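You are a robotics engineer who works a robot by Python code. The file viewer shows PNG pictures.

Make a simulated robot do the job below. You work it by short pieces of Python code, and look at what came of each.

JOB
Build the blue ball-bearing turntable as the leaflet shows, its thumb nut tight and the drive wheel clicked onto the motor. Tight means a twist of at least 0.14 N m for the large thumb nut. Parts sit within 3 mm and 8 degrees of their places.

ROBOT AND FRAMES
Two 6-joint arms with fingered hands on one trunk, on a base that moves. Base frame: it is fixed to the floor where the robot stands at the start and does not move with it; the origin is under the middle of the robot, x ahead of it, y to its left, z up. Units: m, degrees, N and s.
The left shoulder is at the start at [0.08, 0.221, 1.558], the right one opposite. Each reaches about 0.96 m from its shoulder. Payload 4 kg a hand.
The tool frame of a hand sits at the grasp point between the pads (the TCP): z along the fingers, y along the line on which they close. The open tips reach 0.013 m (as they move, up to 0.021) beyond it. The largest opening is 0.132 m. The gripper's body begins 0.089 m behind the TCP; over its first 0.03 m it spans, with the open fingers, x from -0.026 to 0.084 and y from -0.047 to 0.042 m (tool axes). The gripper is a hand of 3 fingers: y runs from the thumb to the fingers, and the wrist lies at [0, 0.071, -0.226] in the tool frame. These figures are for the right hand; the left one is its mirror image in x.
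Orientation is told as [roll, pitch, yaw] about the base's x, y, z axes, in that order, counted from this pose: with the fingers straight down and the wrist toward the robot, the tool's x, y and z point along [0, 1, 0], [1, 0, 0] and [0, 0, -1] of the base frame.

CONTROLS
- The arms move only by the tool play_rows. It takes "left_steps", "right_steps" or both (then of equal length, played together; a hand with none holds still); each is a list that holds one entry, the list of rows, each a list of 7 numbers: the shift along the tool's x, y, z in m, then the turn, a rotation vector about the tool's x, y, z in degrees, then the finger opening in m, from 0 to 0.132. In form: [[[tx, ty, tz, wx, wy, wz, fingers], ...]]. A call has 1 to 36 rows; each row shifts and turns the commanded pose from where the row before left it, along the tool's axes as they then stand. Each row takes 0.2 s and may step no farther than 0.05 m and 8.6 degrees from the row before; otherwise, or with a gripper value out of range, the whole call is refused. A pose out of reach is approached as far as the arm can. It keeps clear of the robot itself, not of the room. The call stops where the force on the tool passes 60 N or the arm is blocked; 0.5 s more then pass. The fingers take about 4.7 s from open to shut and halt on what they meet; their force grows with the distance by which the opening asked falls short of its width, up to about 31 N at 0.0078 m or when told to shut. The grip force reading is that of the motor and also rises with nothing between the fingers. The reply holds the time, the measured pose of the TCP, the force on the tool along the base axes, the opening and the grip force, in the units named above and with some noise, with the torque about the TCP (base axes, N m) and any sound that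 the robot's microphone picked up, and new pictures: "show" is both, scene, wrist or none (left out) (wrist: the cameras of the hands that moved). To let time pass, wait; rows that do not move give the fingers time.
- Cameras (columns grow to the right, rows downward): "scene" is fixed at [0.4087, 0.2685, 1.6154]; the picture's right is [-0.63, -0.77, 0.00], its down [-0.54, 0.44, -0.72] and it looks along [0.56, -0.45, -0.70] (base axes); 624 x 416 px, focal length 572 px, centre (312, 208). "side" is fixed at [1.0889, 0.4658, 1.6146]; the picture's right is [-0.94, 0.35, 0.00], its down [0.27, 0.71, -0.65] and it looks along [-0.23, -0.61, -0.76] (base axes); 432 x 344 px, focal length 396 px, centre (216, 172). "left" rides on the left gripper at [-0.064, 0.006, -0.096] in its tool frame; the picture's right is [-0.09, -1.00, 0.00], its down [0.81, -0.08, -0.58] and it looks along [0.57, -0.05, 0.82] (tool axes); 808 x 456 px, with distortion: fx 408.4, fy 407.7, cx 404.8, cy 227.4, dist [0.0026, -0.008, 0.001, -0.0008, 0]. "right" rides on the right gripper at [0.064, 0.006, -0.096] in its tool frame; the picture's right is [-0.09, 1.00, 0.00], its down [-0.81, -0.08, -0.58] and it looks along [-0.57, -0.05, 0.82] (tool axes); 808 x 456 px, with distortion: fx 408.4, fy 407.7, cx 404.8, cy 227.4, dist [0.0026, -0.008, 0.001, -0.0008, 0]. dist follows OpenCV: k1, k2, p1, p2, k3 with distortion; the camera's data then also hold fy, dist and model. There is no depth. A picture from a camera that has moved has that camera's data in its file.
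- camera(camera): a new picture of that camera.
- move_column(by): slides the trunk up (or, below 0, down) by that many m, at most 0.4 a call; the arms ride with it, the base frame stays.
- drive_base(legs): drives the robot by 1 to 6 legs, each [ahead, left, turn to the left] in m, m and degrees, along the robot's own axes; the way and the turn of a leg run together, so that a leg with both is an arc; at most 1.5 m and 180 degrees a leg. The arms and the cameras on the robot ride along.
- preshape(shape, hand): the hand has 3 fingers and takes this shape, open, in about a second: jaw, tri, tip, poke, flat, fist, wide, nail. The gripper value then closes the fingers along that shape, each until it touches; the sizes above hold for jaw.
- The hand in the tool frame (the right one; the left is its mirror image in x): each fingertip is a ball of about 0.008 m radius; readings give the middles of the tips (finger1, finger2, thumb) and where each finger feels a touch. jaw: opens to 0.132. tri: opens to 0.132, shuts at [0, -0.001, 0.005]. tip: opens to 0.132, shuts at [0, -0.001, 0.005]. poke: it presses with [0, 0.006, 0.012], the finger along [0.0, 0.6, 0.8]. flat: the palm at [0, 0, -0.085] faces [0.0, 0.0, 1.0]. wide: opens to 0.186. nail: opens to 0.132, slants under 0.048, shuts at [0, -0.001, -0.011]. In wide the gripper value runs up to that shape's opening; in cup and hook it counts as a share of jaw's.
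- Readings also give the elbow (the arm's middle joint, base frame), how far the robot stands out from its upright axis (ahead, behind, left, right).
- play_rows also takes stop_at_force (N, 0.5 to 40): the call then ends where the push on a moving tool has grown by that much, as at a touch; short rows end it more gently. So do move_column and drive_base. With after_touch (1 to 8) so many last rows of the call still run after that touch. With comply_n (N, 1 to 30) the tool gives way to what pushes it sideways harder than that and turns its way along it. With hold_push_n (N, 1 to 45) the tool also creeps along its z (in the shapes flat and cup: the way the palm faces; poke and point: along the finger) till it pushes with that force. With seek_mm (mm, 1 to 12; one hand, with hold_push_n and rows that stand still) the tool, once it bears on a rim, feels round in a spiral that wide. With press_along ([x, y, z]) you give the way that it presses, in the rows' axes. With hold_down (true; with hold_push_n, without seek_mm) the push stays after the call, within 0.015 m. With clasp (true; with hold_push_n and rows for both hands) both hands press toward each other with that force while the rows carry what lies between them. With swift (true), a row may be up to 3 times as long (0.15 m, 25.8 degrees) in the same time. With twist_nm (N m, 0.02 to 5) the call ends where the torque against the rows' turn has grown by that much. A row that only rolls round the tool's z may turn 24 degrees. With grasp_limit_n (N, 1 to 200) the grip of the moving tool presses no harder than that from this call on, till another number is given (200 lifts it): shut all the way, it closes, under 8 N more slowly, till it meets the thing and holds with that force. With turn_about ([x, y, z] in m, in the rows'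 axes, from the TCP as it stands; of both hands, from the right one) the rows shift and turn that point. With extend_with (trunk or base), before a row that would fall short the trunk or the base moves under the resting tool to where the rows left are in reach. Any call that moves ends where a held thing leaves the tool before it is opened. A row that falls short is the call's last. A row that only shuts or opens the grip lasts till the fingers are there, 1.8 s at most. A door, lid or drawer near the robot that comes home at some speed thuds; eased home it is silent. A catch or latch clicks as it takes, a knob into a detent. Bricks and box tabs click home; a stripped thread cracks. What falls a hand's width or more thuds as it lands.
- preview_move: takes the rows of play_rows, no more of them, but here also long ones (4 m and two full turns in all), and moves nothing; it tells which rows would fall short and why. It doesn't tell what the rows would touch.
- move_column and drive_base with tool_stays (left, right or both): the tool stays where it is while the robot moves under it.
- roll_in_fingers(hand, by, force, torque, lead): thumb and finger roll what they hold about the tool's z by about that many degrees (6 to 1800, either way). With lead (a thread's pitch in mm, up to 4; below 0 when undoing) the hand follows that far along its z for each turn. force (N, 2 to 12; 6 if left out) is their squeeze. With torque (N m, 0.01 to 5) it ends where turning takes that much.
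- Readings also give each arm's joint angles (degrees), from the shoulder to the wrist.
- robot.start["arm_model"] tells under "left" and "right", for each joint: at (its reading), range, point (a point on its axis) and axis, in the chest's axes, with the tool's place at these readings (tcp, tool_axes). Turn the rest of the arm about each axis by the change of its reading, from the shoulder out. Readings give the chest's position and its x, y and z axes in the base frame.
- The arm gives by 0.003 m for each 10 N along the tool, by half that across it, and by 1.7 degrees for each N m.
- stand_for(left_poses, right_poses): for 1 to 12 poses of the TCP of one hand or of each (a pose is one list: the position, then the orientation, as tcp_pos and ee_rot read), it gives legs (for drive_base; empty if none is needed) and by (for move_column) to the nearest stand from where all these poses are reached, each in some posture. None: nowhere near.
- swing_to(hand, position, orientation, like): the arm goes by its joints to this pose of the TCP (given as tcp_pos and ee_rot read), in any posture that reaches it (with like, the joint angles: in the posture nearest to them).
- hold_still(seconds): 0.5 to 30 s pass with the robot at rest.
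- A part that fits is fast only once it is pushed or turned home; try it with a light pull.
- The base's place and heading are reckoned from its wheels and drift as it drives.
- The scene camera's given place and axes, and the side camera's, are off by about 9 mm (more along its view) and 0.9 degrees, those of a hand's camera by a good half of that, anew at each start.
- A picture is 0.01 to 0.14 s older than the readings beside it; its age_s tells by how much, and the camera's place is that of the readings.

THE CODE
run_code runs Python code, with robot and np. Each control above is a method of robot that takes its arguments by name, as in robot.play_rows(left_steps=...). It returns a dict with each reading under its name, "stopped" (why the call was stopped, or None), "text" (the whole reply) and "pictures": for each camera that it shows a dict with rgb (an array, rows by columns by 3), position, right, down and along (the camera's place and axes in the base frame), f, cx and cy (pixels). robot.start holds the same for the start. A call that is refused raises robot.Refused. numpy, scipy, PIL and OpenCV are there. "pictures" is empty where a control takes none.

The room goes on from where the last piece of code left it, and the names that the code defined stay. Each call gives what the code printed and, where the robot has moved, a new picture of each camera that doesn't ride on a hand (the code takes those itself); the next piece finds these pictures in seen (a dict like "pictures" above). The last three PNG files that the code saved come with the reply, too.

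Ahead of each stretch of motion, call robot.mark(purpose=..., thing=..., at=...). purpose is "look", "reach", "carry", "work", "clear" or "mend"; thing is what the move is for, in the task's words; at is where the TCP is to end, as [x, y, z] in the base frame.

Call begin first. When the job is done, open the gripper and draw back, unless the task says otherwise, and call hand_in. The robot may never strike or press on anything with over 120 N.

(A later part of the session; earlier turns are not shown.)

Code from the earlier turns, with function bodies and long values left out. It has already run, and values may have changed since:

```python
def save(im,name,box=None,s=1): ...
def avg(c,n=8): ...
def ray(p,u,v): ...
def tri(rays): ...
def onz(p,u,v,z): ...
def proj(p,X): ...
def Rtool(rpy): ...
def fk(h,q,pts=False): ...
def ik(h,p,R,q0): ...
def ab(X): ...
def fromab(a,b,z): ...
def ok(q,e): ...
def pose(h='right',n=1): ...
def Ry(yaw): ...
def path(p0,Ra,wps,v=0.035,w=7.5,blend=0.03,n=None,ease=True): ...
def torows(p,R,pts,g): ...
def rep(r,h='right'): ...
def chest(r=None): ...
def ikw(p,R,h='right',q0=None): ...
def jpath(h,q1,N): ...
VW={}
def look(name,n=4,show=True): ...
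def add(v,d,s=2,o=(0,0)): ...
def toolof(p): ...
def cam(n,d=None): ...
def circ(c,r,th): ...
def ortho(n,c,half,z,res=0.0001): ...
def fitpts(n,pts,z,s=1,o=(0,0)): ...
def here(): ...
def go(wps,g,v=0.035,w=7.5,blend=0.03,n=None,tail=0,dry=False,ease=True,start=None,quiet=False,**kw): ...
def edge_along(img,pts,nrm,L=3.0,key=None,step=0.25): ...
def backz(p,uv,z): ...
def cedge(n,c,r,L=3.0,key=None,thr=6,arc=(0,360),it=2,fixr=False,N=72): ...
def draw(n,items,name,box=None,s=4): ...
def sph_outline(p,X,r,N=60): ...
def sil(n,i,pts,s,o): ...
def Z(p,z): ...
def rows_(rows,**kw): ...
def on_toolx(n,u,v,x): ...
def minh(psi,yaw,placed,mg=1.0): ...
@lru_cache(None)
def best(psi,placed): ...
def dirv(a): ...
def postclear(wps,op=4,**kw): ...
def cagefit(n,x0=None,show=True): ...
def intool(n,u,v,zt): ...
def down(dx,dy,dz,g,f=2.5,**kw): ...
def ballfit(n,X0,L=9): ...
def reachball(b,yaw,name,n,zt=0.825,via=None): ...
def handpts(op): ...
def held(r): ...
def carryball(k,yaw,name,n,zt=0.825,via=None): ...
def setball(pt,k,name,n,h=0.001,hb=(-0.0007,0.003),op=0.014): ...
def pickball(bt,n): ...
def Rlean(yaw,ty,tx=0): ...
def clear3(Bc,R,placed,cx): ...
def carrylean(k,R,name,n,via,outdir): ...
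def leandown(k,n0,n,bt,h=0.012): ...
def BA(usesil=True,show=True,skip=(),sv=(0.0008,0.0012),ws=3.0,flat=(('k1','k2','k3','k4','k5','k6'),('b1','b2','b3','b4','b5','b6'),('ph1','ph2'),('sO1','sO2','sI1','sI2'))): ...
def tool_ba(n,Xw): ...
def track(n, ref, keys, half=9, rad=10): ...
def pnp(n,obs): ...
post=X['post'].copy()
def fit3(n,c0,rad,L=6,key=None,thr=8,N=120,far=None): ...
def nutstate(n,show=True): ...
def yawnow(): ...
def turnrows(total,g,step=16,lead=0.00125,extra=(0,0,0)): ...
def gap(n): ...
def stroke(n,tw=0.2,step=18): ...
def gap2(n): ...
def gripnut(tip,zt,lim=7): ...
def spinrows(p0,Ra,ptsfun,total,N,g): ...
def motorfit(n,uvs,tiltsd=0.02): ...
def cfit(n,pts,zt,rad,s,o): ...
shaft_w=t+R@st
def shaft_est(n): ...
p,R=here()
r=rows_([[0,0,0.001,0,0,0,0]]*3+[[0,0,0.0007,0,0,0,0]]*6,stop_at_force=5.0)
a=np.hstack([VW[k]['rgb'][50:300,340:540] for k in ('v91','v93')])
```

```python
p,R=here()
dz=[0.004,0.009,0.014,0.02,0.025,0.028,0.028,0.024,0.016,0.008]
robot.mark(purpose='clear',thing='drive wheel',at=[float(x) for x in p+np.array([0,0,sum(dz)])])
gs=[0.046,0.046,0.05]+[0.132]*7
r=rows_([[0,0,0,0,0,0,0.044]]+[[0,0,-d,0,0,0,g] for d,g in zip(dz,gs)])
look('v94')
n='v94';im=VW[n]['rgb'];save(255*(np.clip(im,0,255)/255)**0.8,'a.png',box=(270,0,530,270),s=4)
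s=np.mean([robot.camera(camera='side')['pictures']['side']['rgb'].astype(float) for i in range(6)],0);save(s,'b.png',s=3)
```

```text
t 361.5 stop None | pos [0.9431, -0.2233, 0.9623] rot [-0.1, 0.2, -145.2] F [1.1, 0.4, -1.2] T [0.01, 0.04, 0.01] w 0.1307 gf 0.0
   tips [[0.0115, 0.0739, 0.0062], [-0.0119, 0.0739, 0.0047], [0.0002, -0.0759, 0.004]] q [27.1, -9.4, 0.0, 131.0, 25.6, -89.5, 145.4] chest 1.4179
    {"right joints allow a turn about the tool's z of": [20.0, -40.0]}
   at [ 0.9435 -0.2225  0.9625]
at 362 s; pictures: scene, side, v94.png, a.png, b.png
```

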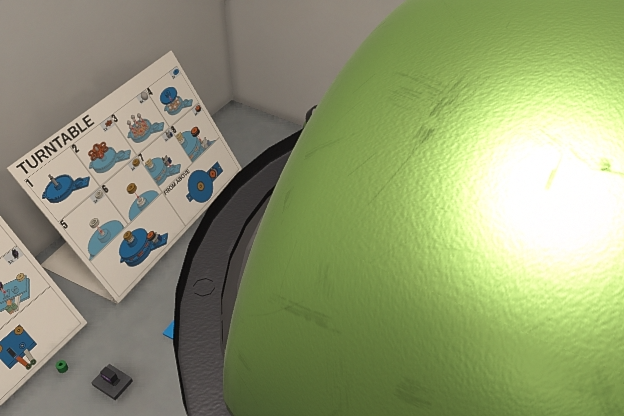

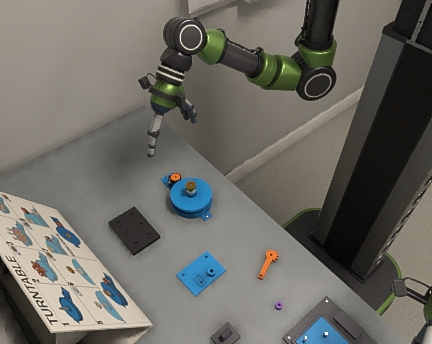

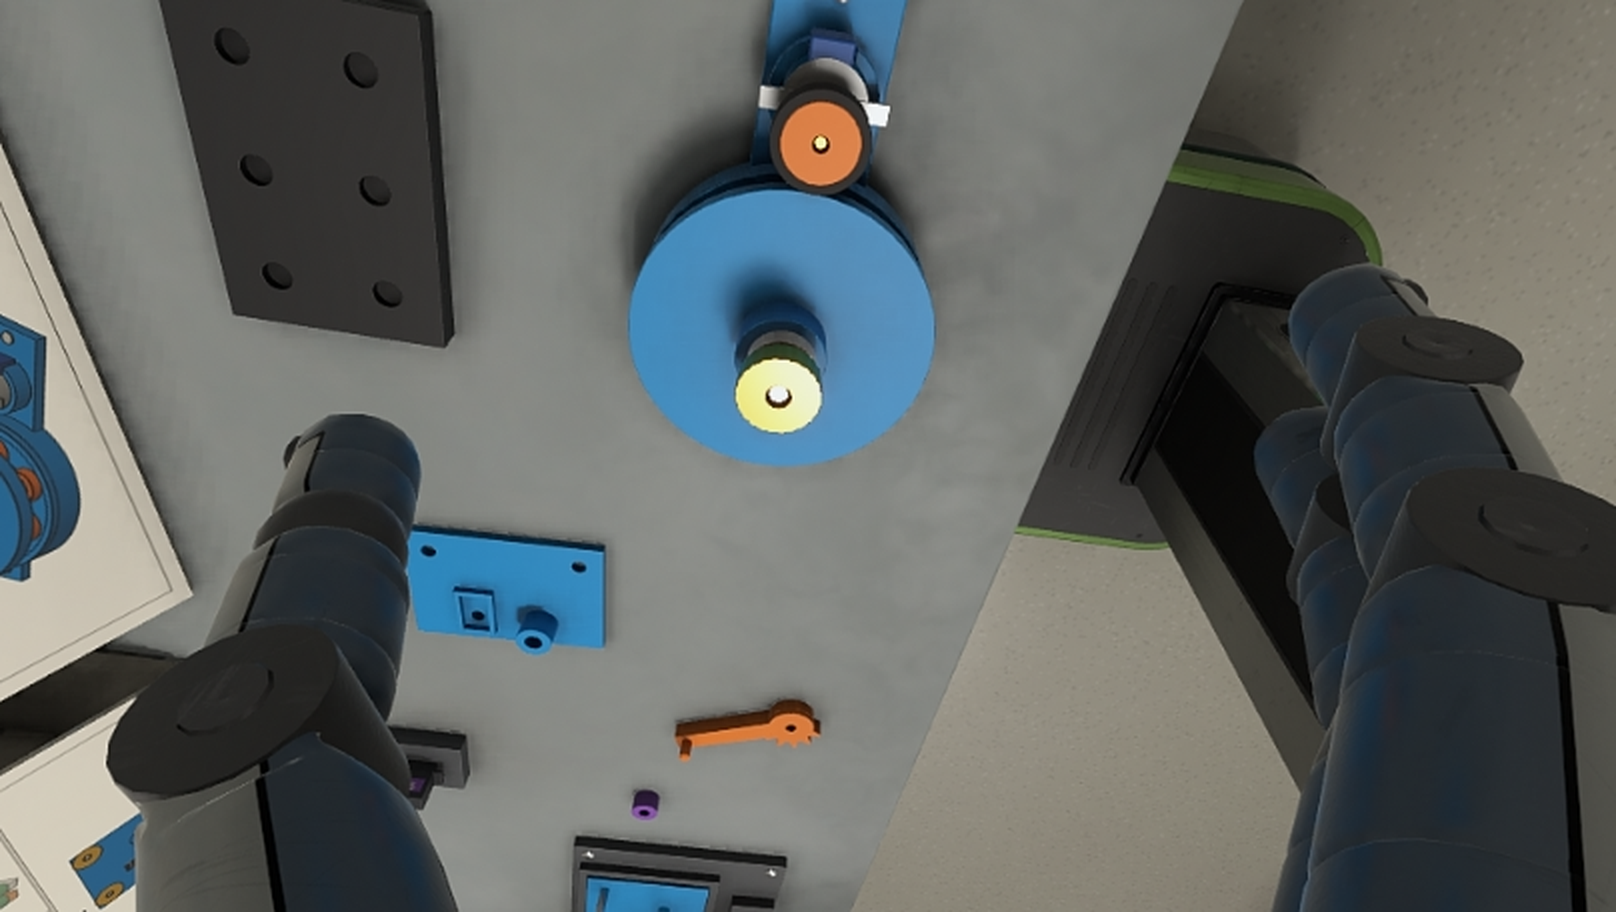

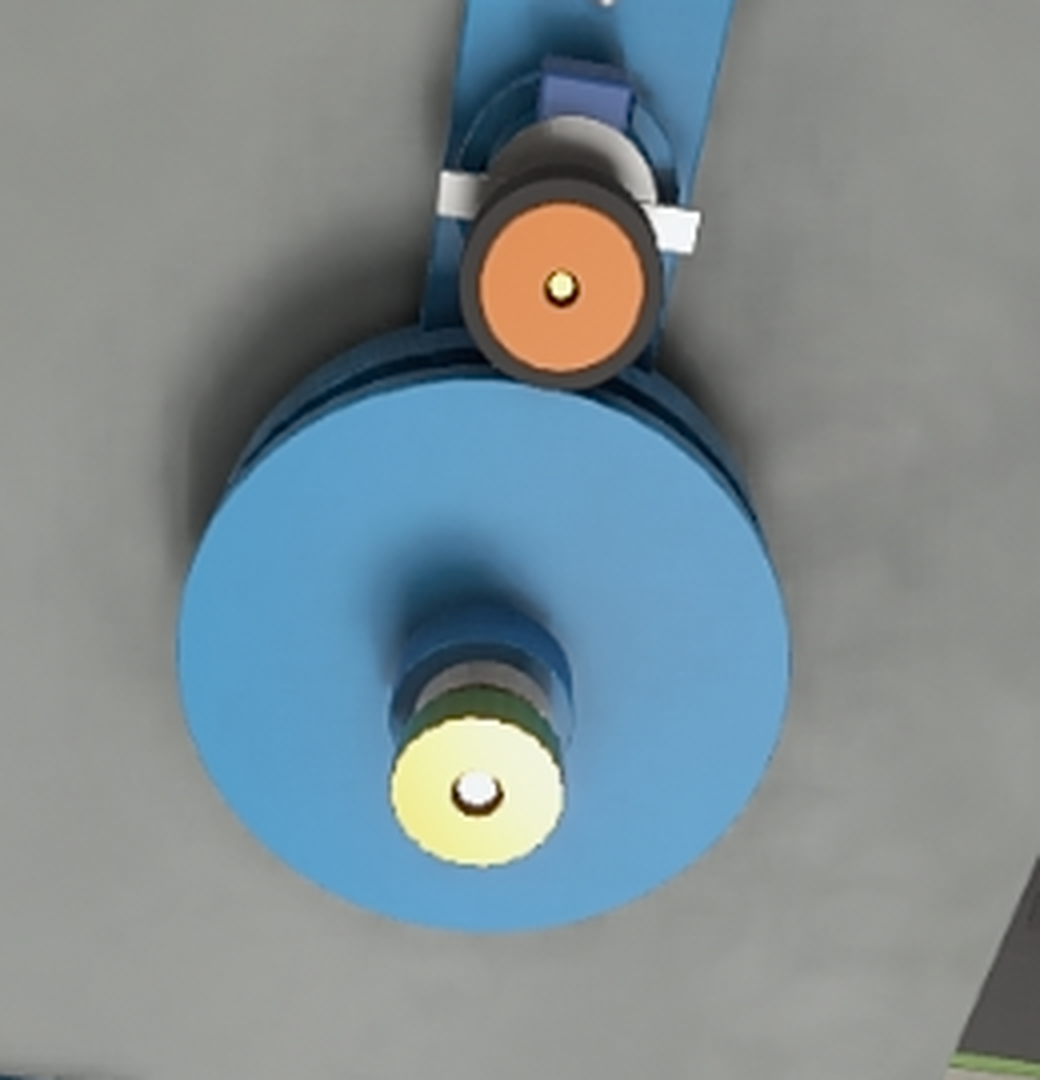

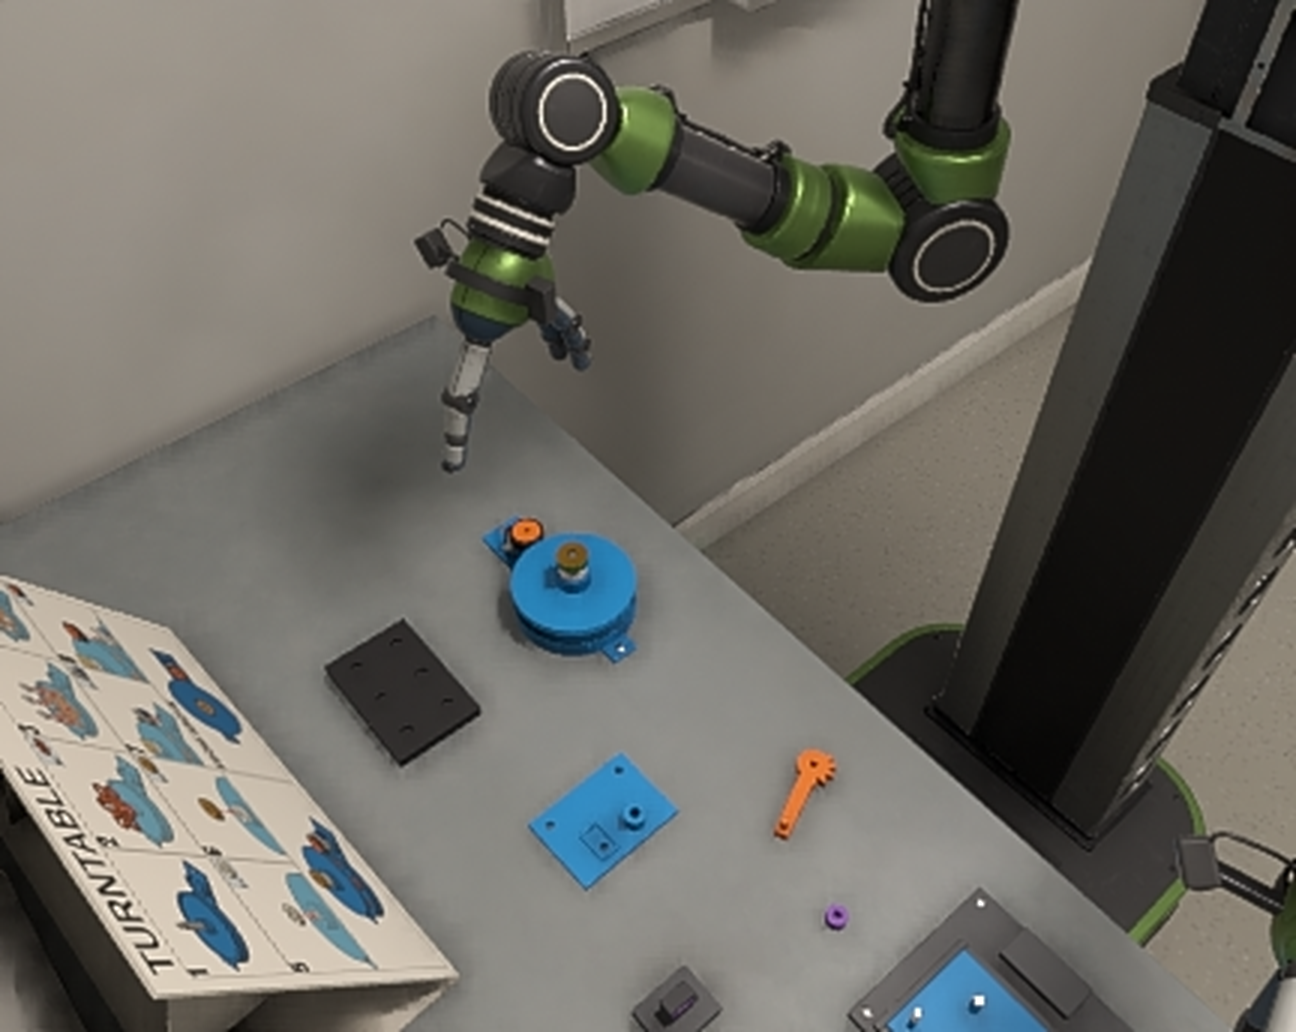

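```python
n='v94';t,R=toolof(VW[n])
a1=cedge(n,Z(post,0.797),0.055,L=8,key=(1,0,-1));a2=cedge(n,Z(shaft_w,0.801),0.0125,L=6,key=(-1,0,1))
print('platter',ab(a1[0]),a1[1],'wheel',ab(a2[0]),a2[1],'distance',np.linalg.norm((a1[0]-a2[0])[:2]))
c=cam(n);e1=onz(c,270+442/4,172/4,0.785);e2=onz(c,270+701/4,212/4,0.785);d=ab(e1)-ab(e2);print('ears deg',np.degrees(np.arctan2(d[1],d[0])))
s=np.mean([robot.camera(camera='scene')['pictures']['scene']['rgb'].astype(float) for i in range(6)],0);save(s,'b.png',box=(0,45,250,305),s=5)
```

```text
platter [ 0.8151 -0.4587  0.797 ] 0.05505982340241067 wheel [ 0.8141 -0.53    0.801 ] 0.012511789434182127 distance 0.07124107492531094
ears deg 1.80924349143121
at 362 s; pictures: b.png
```

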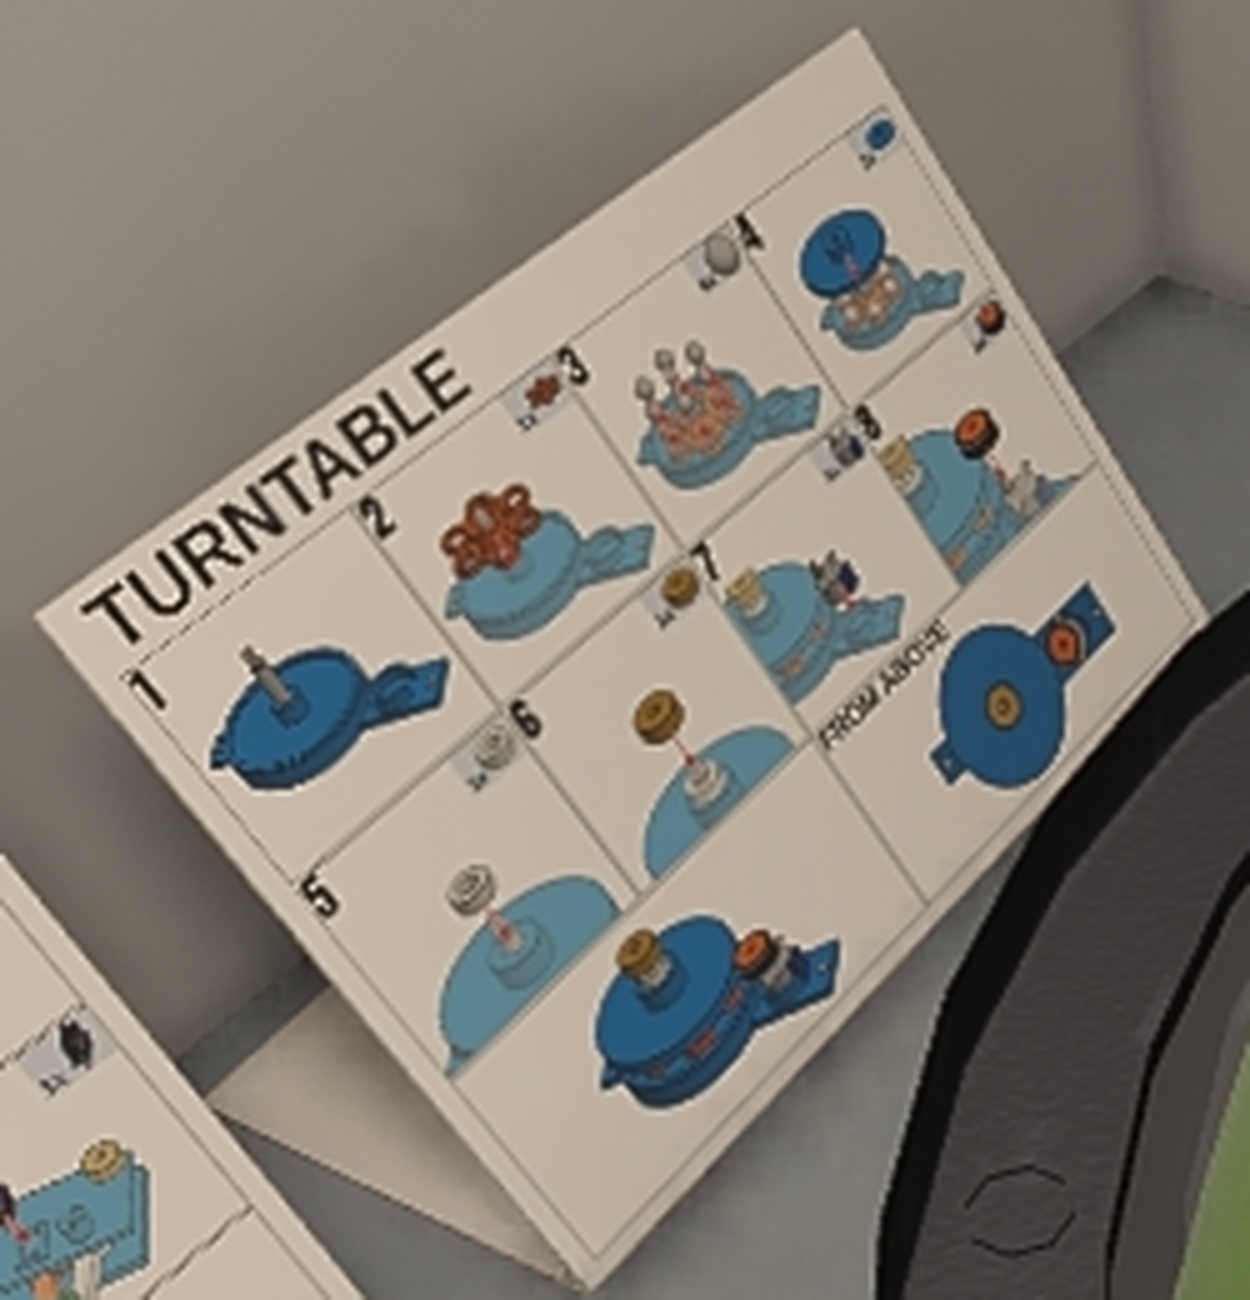

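Request:
hand_in()

```text
Handed in.
```

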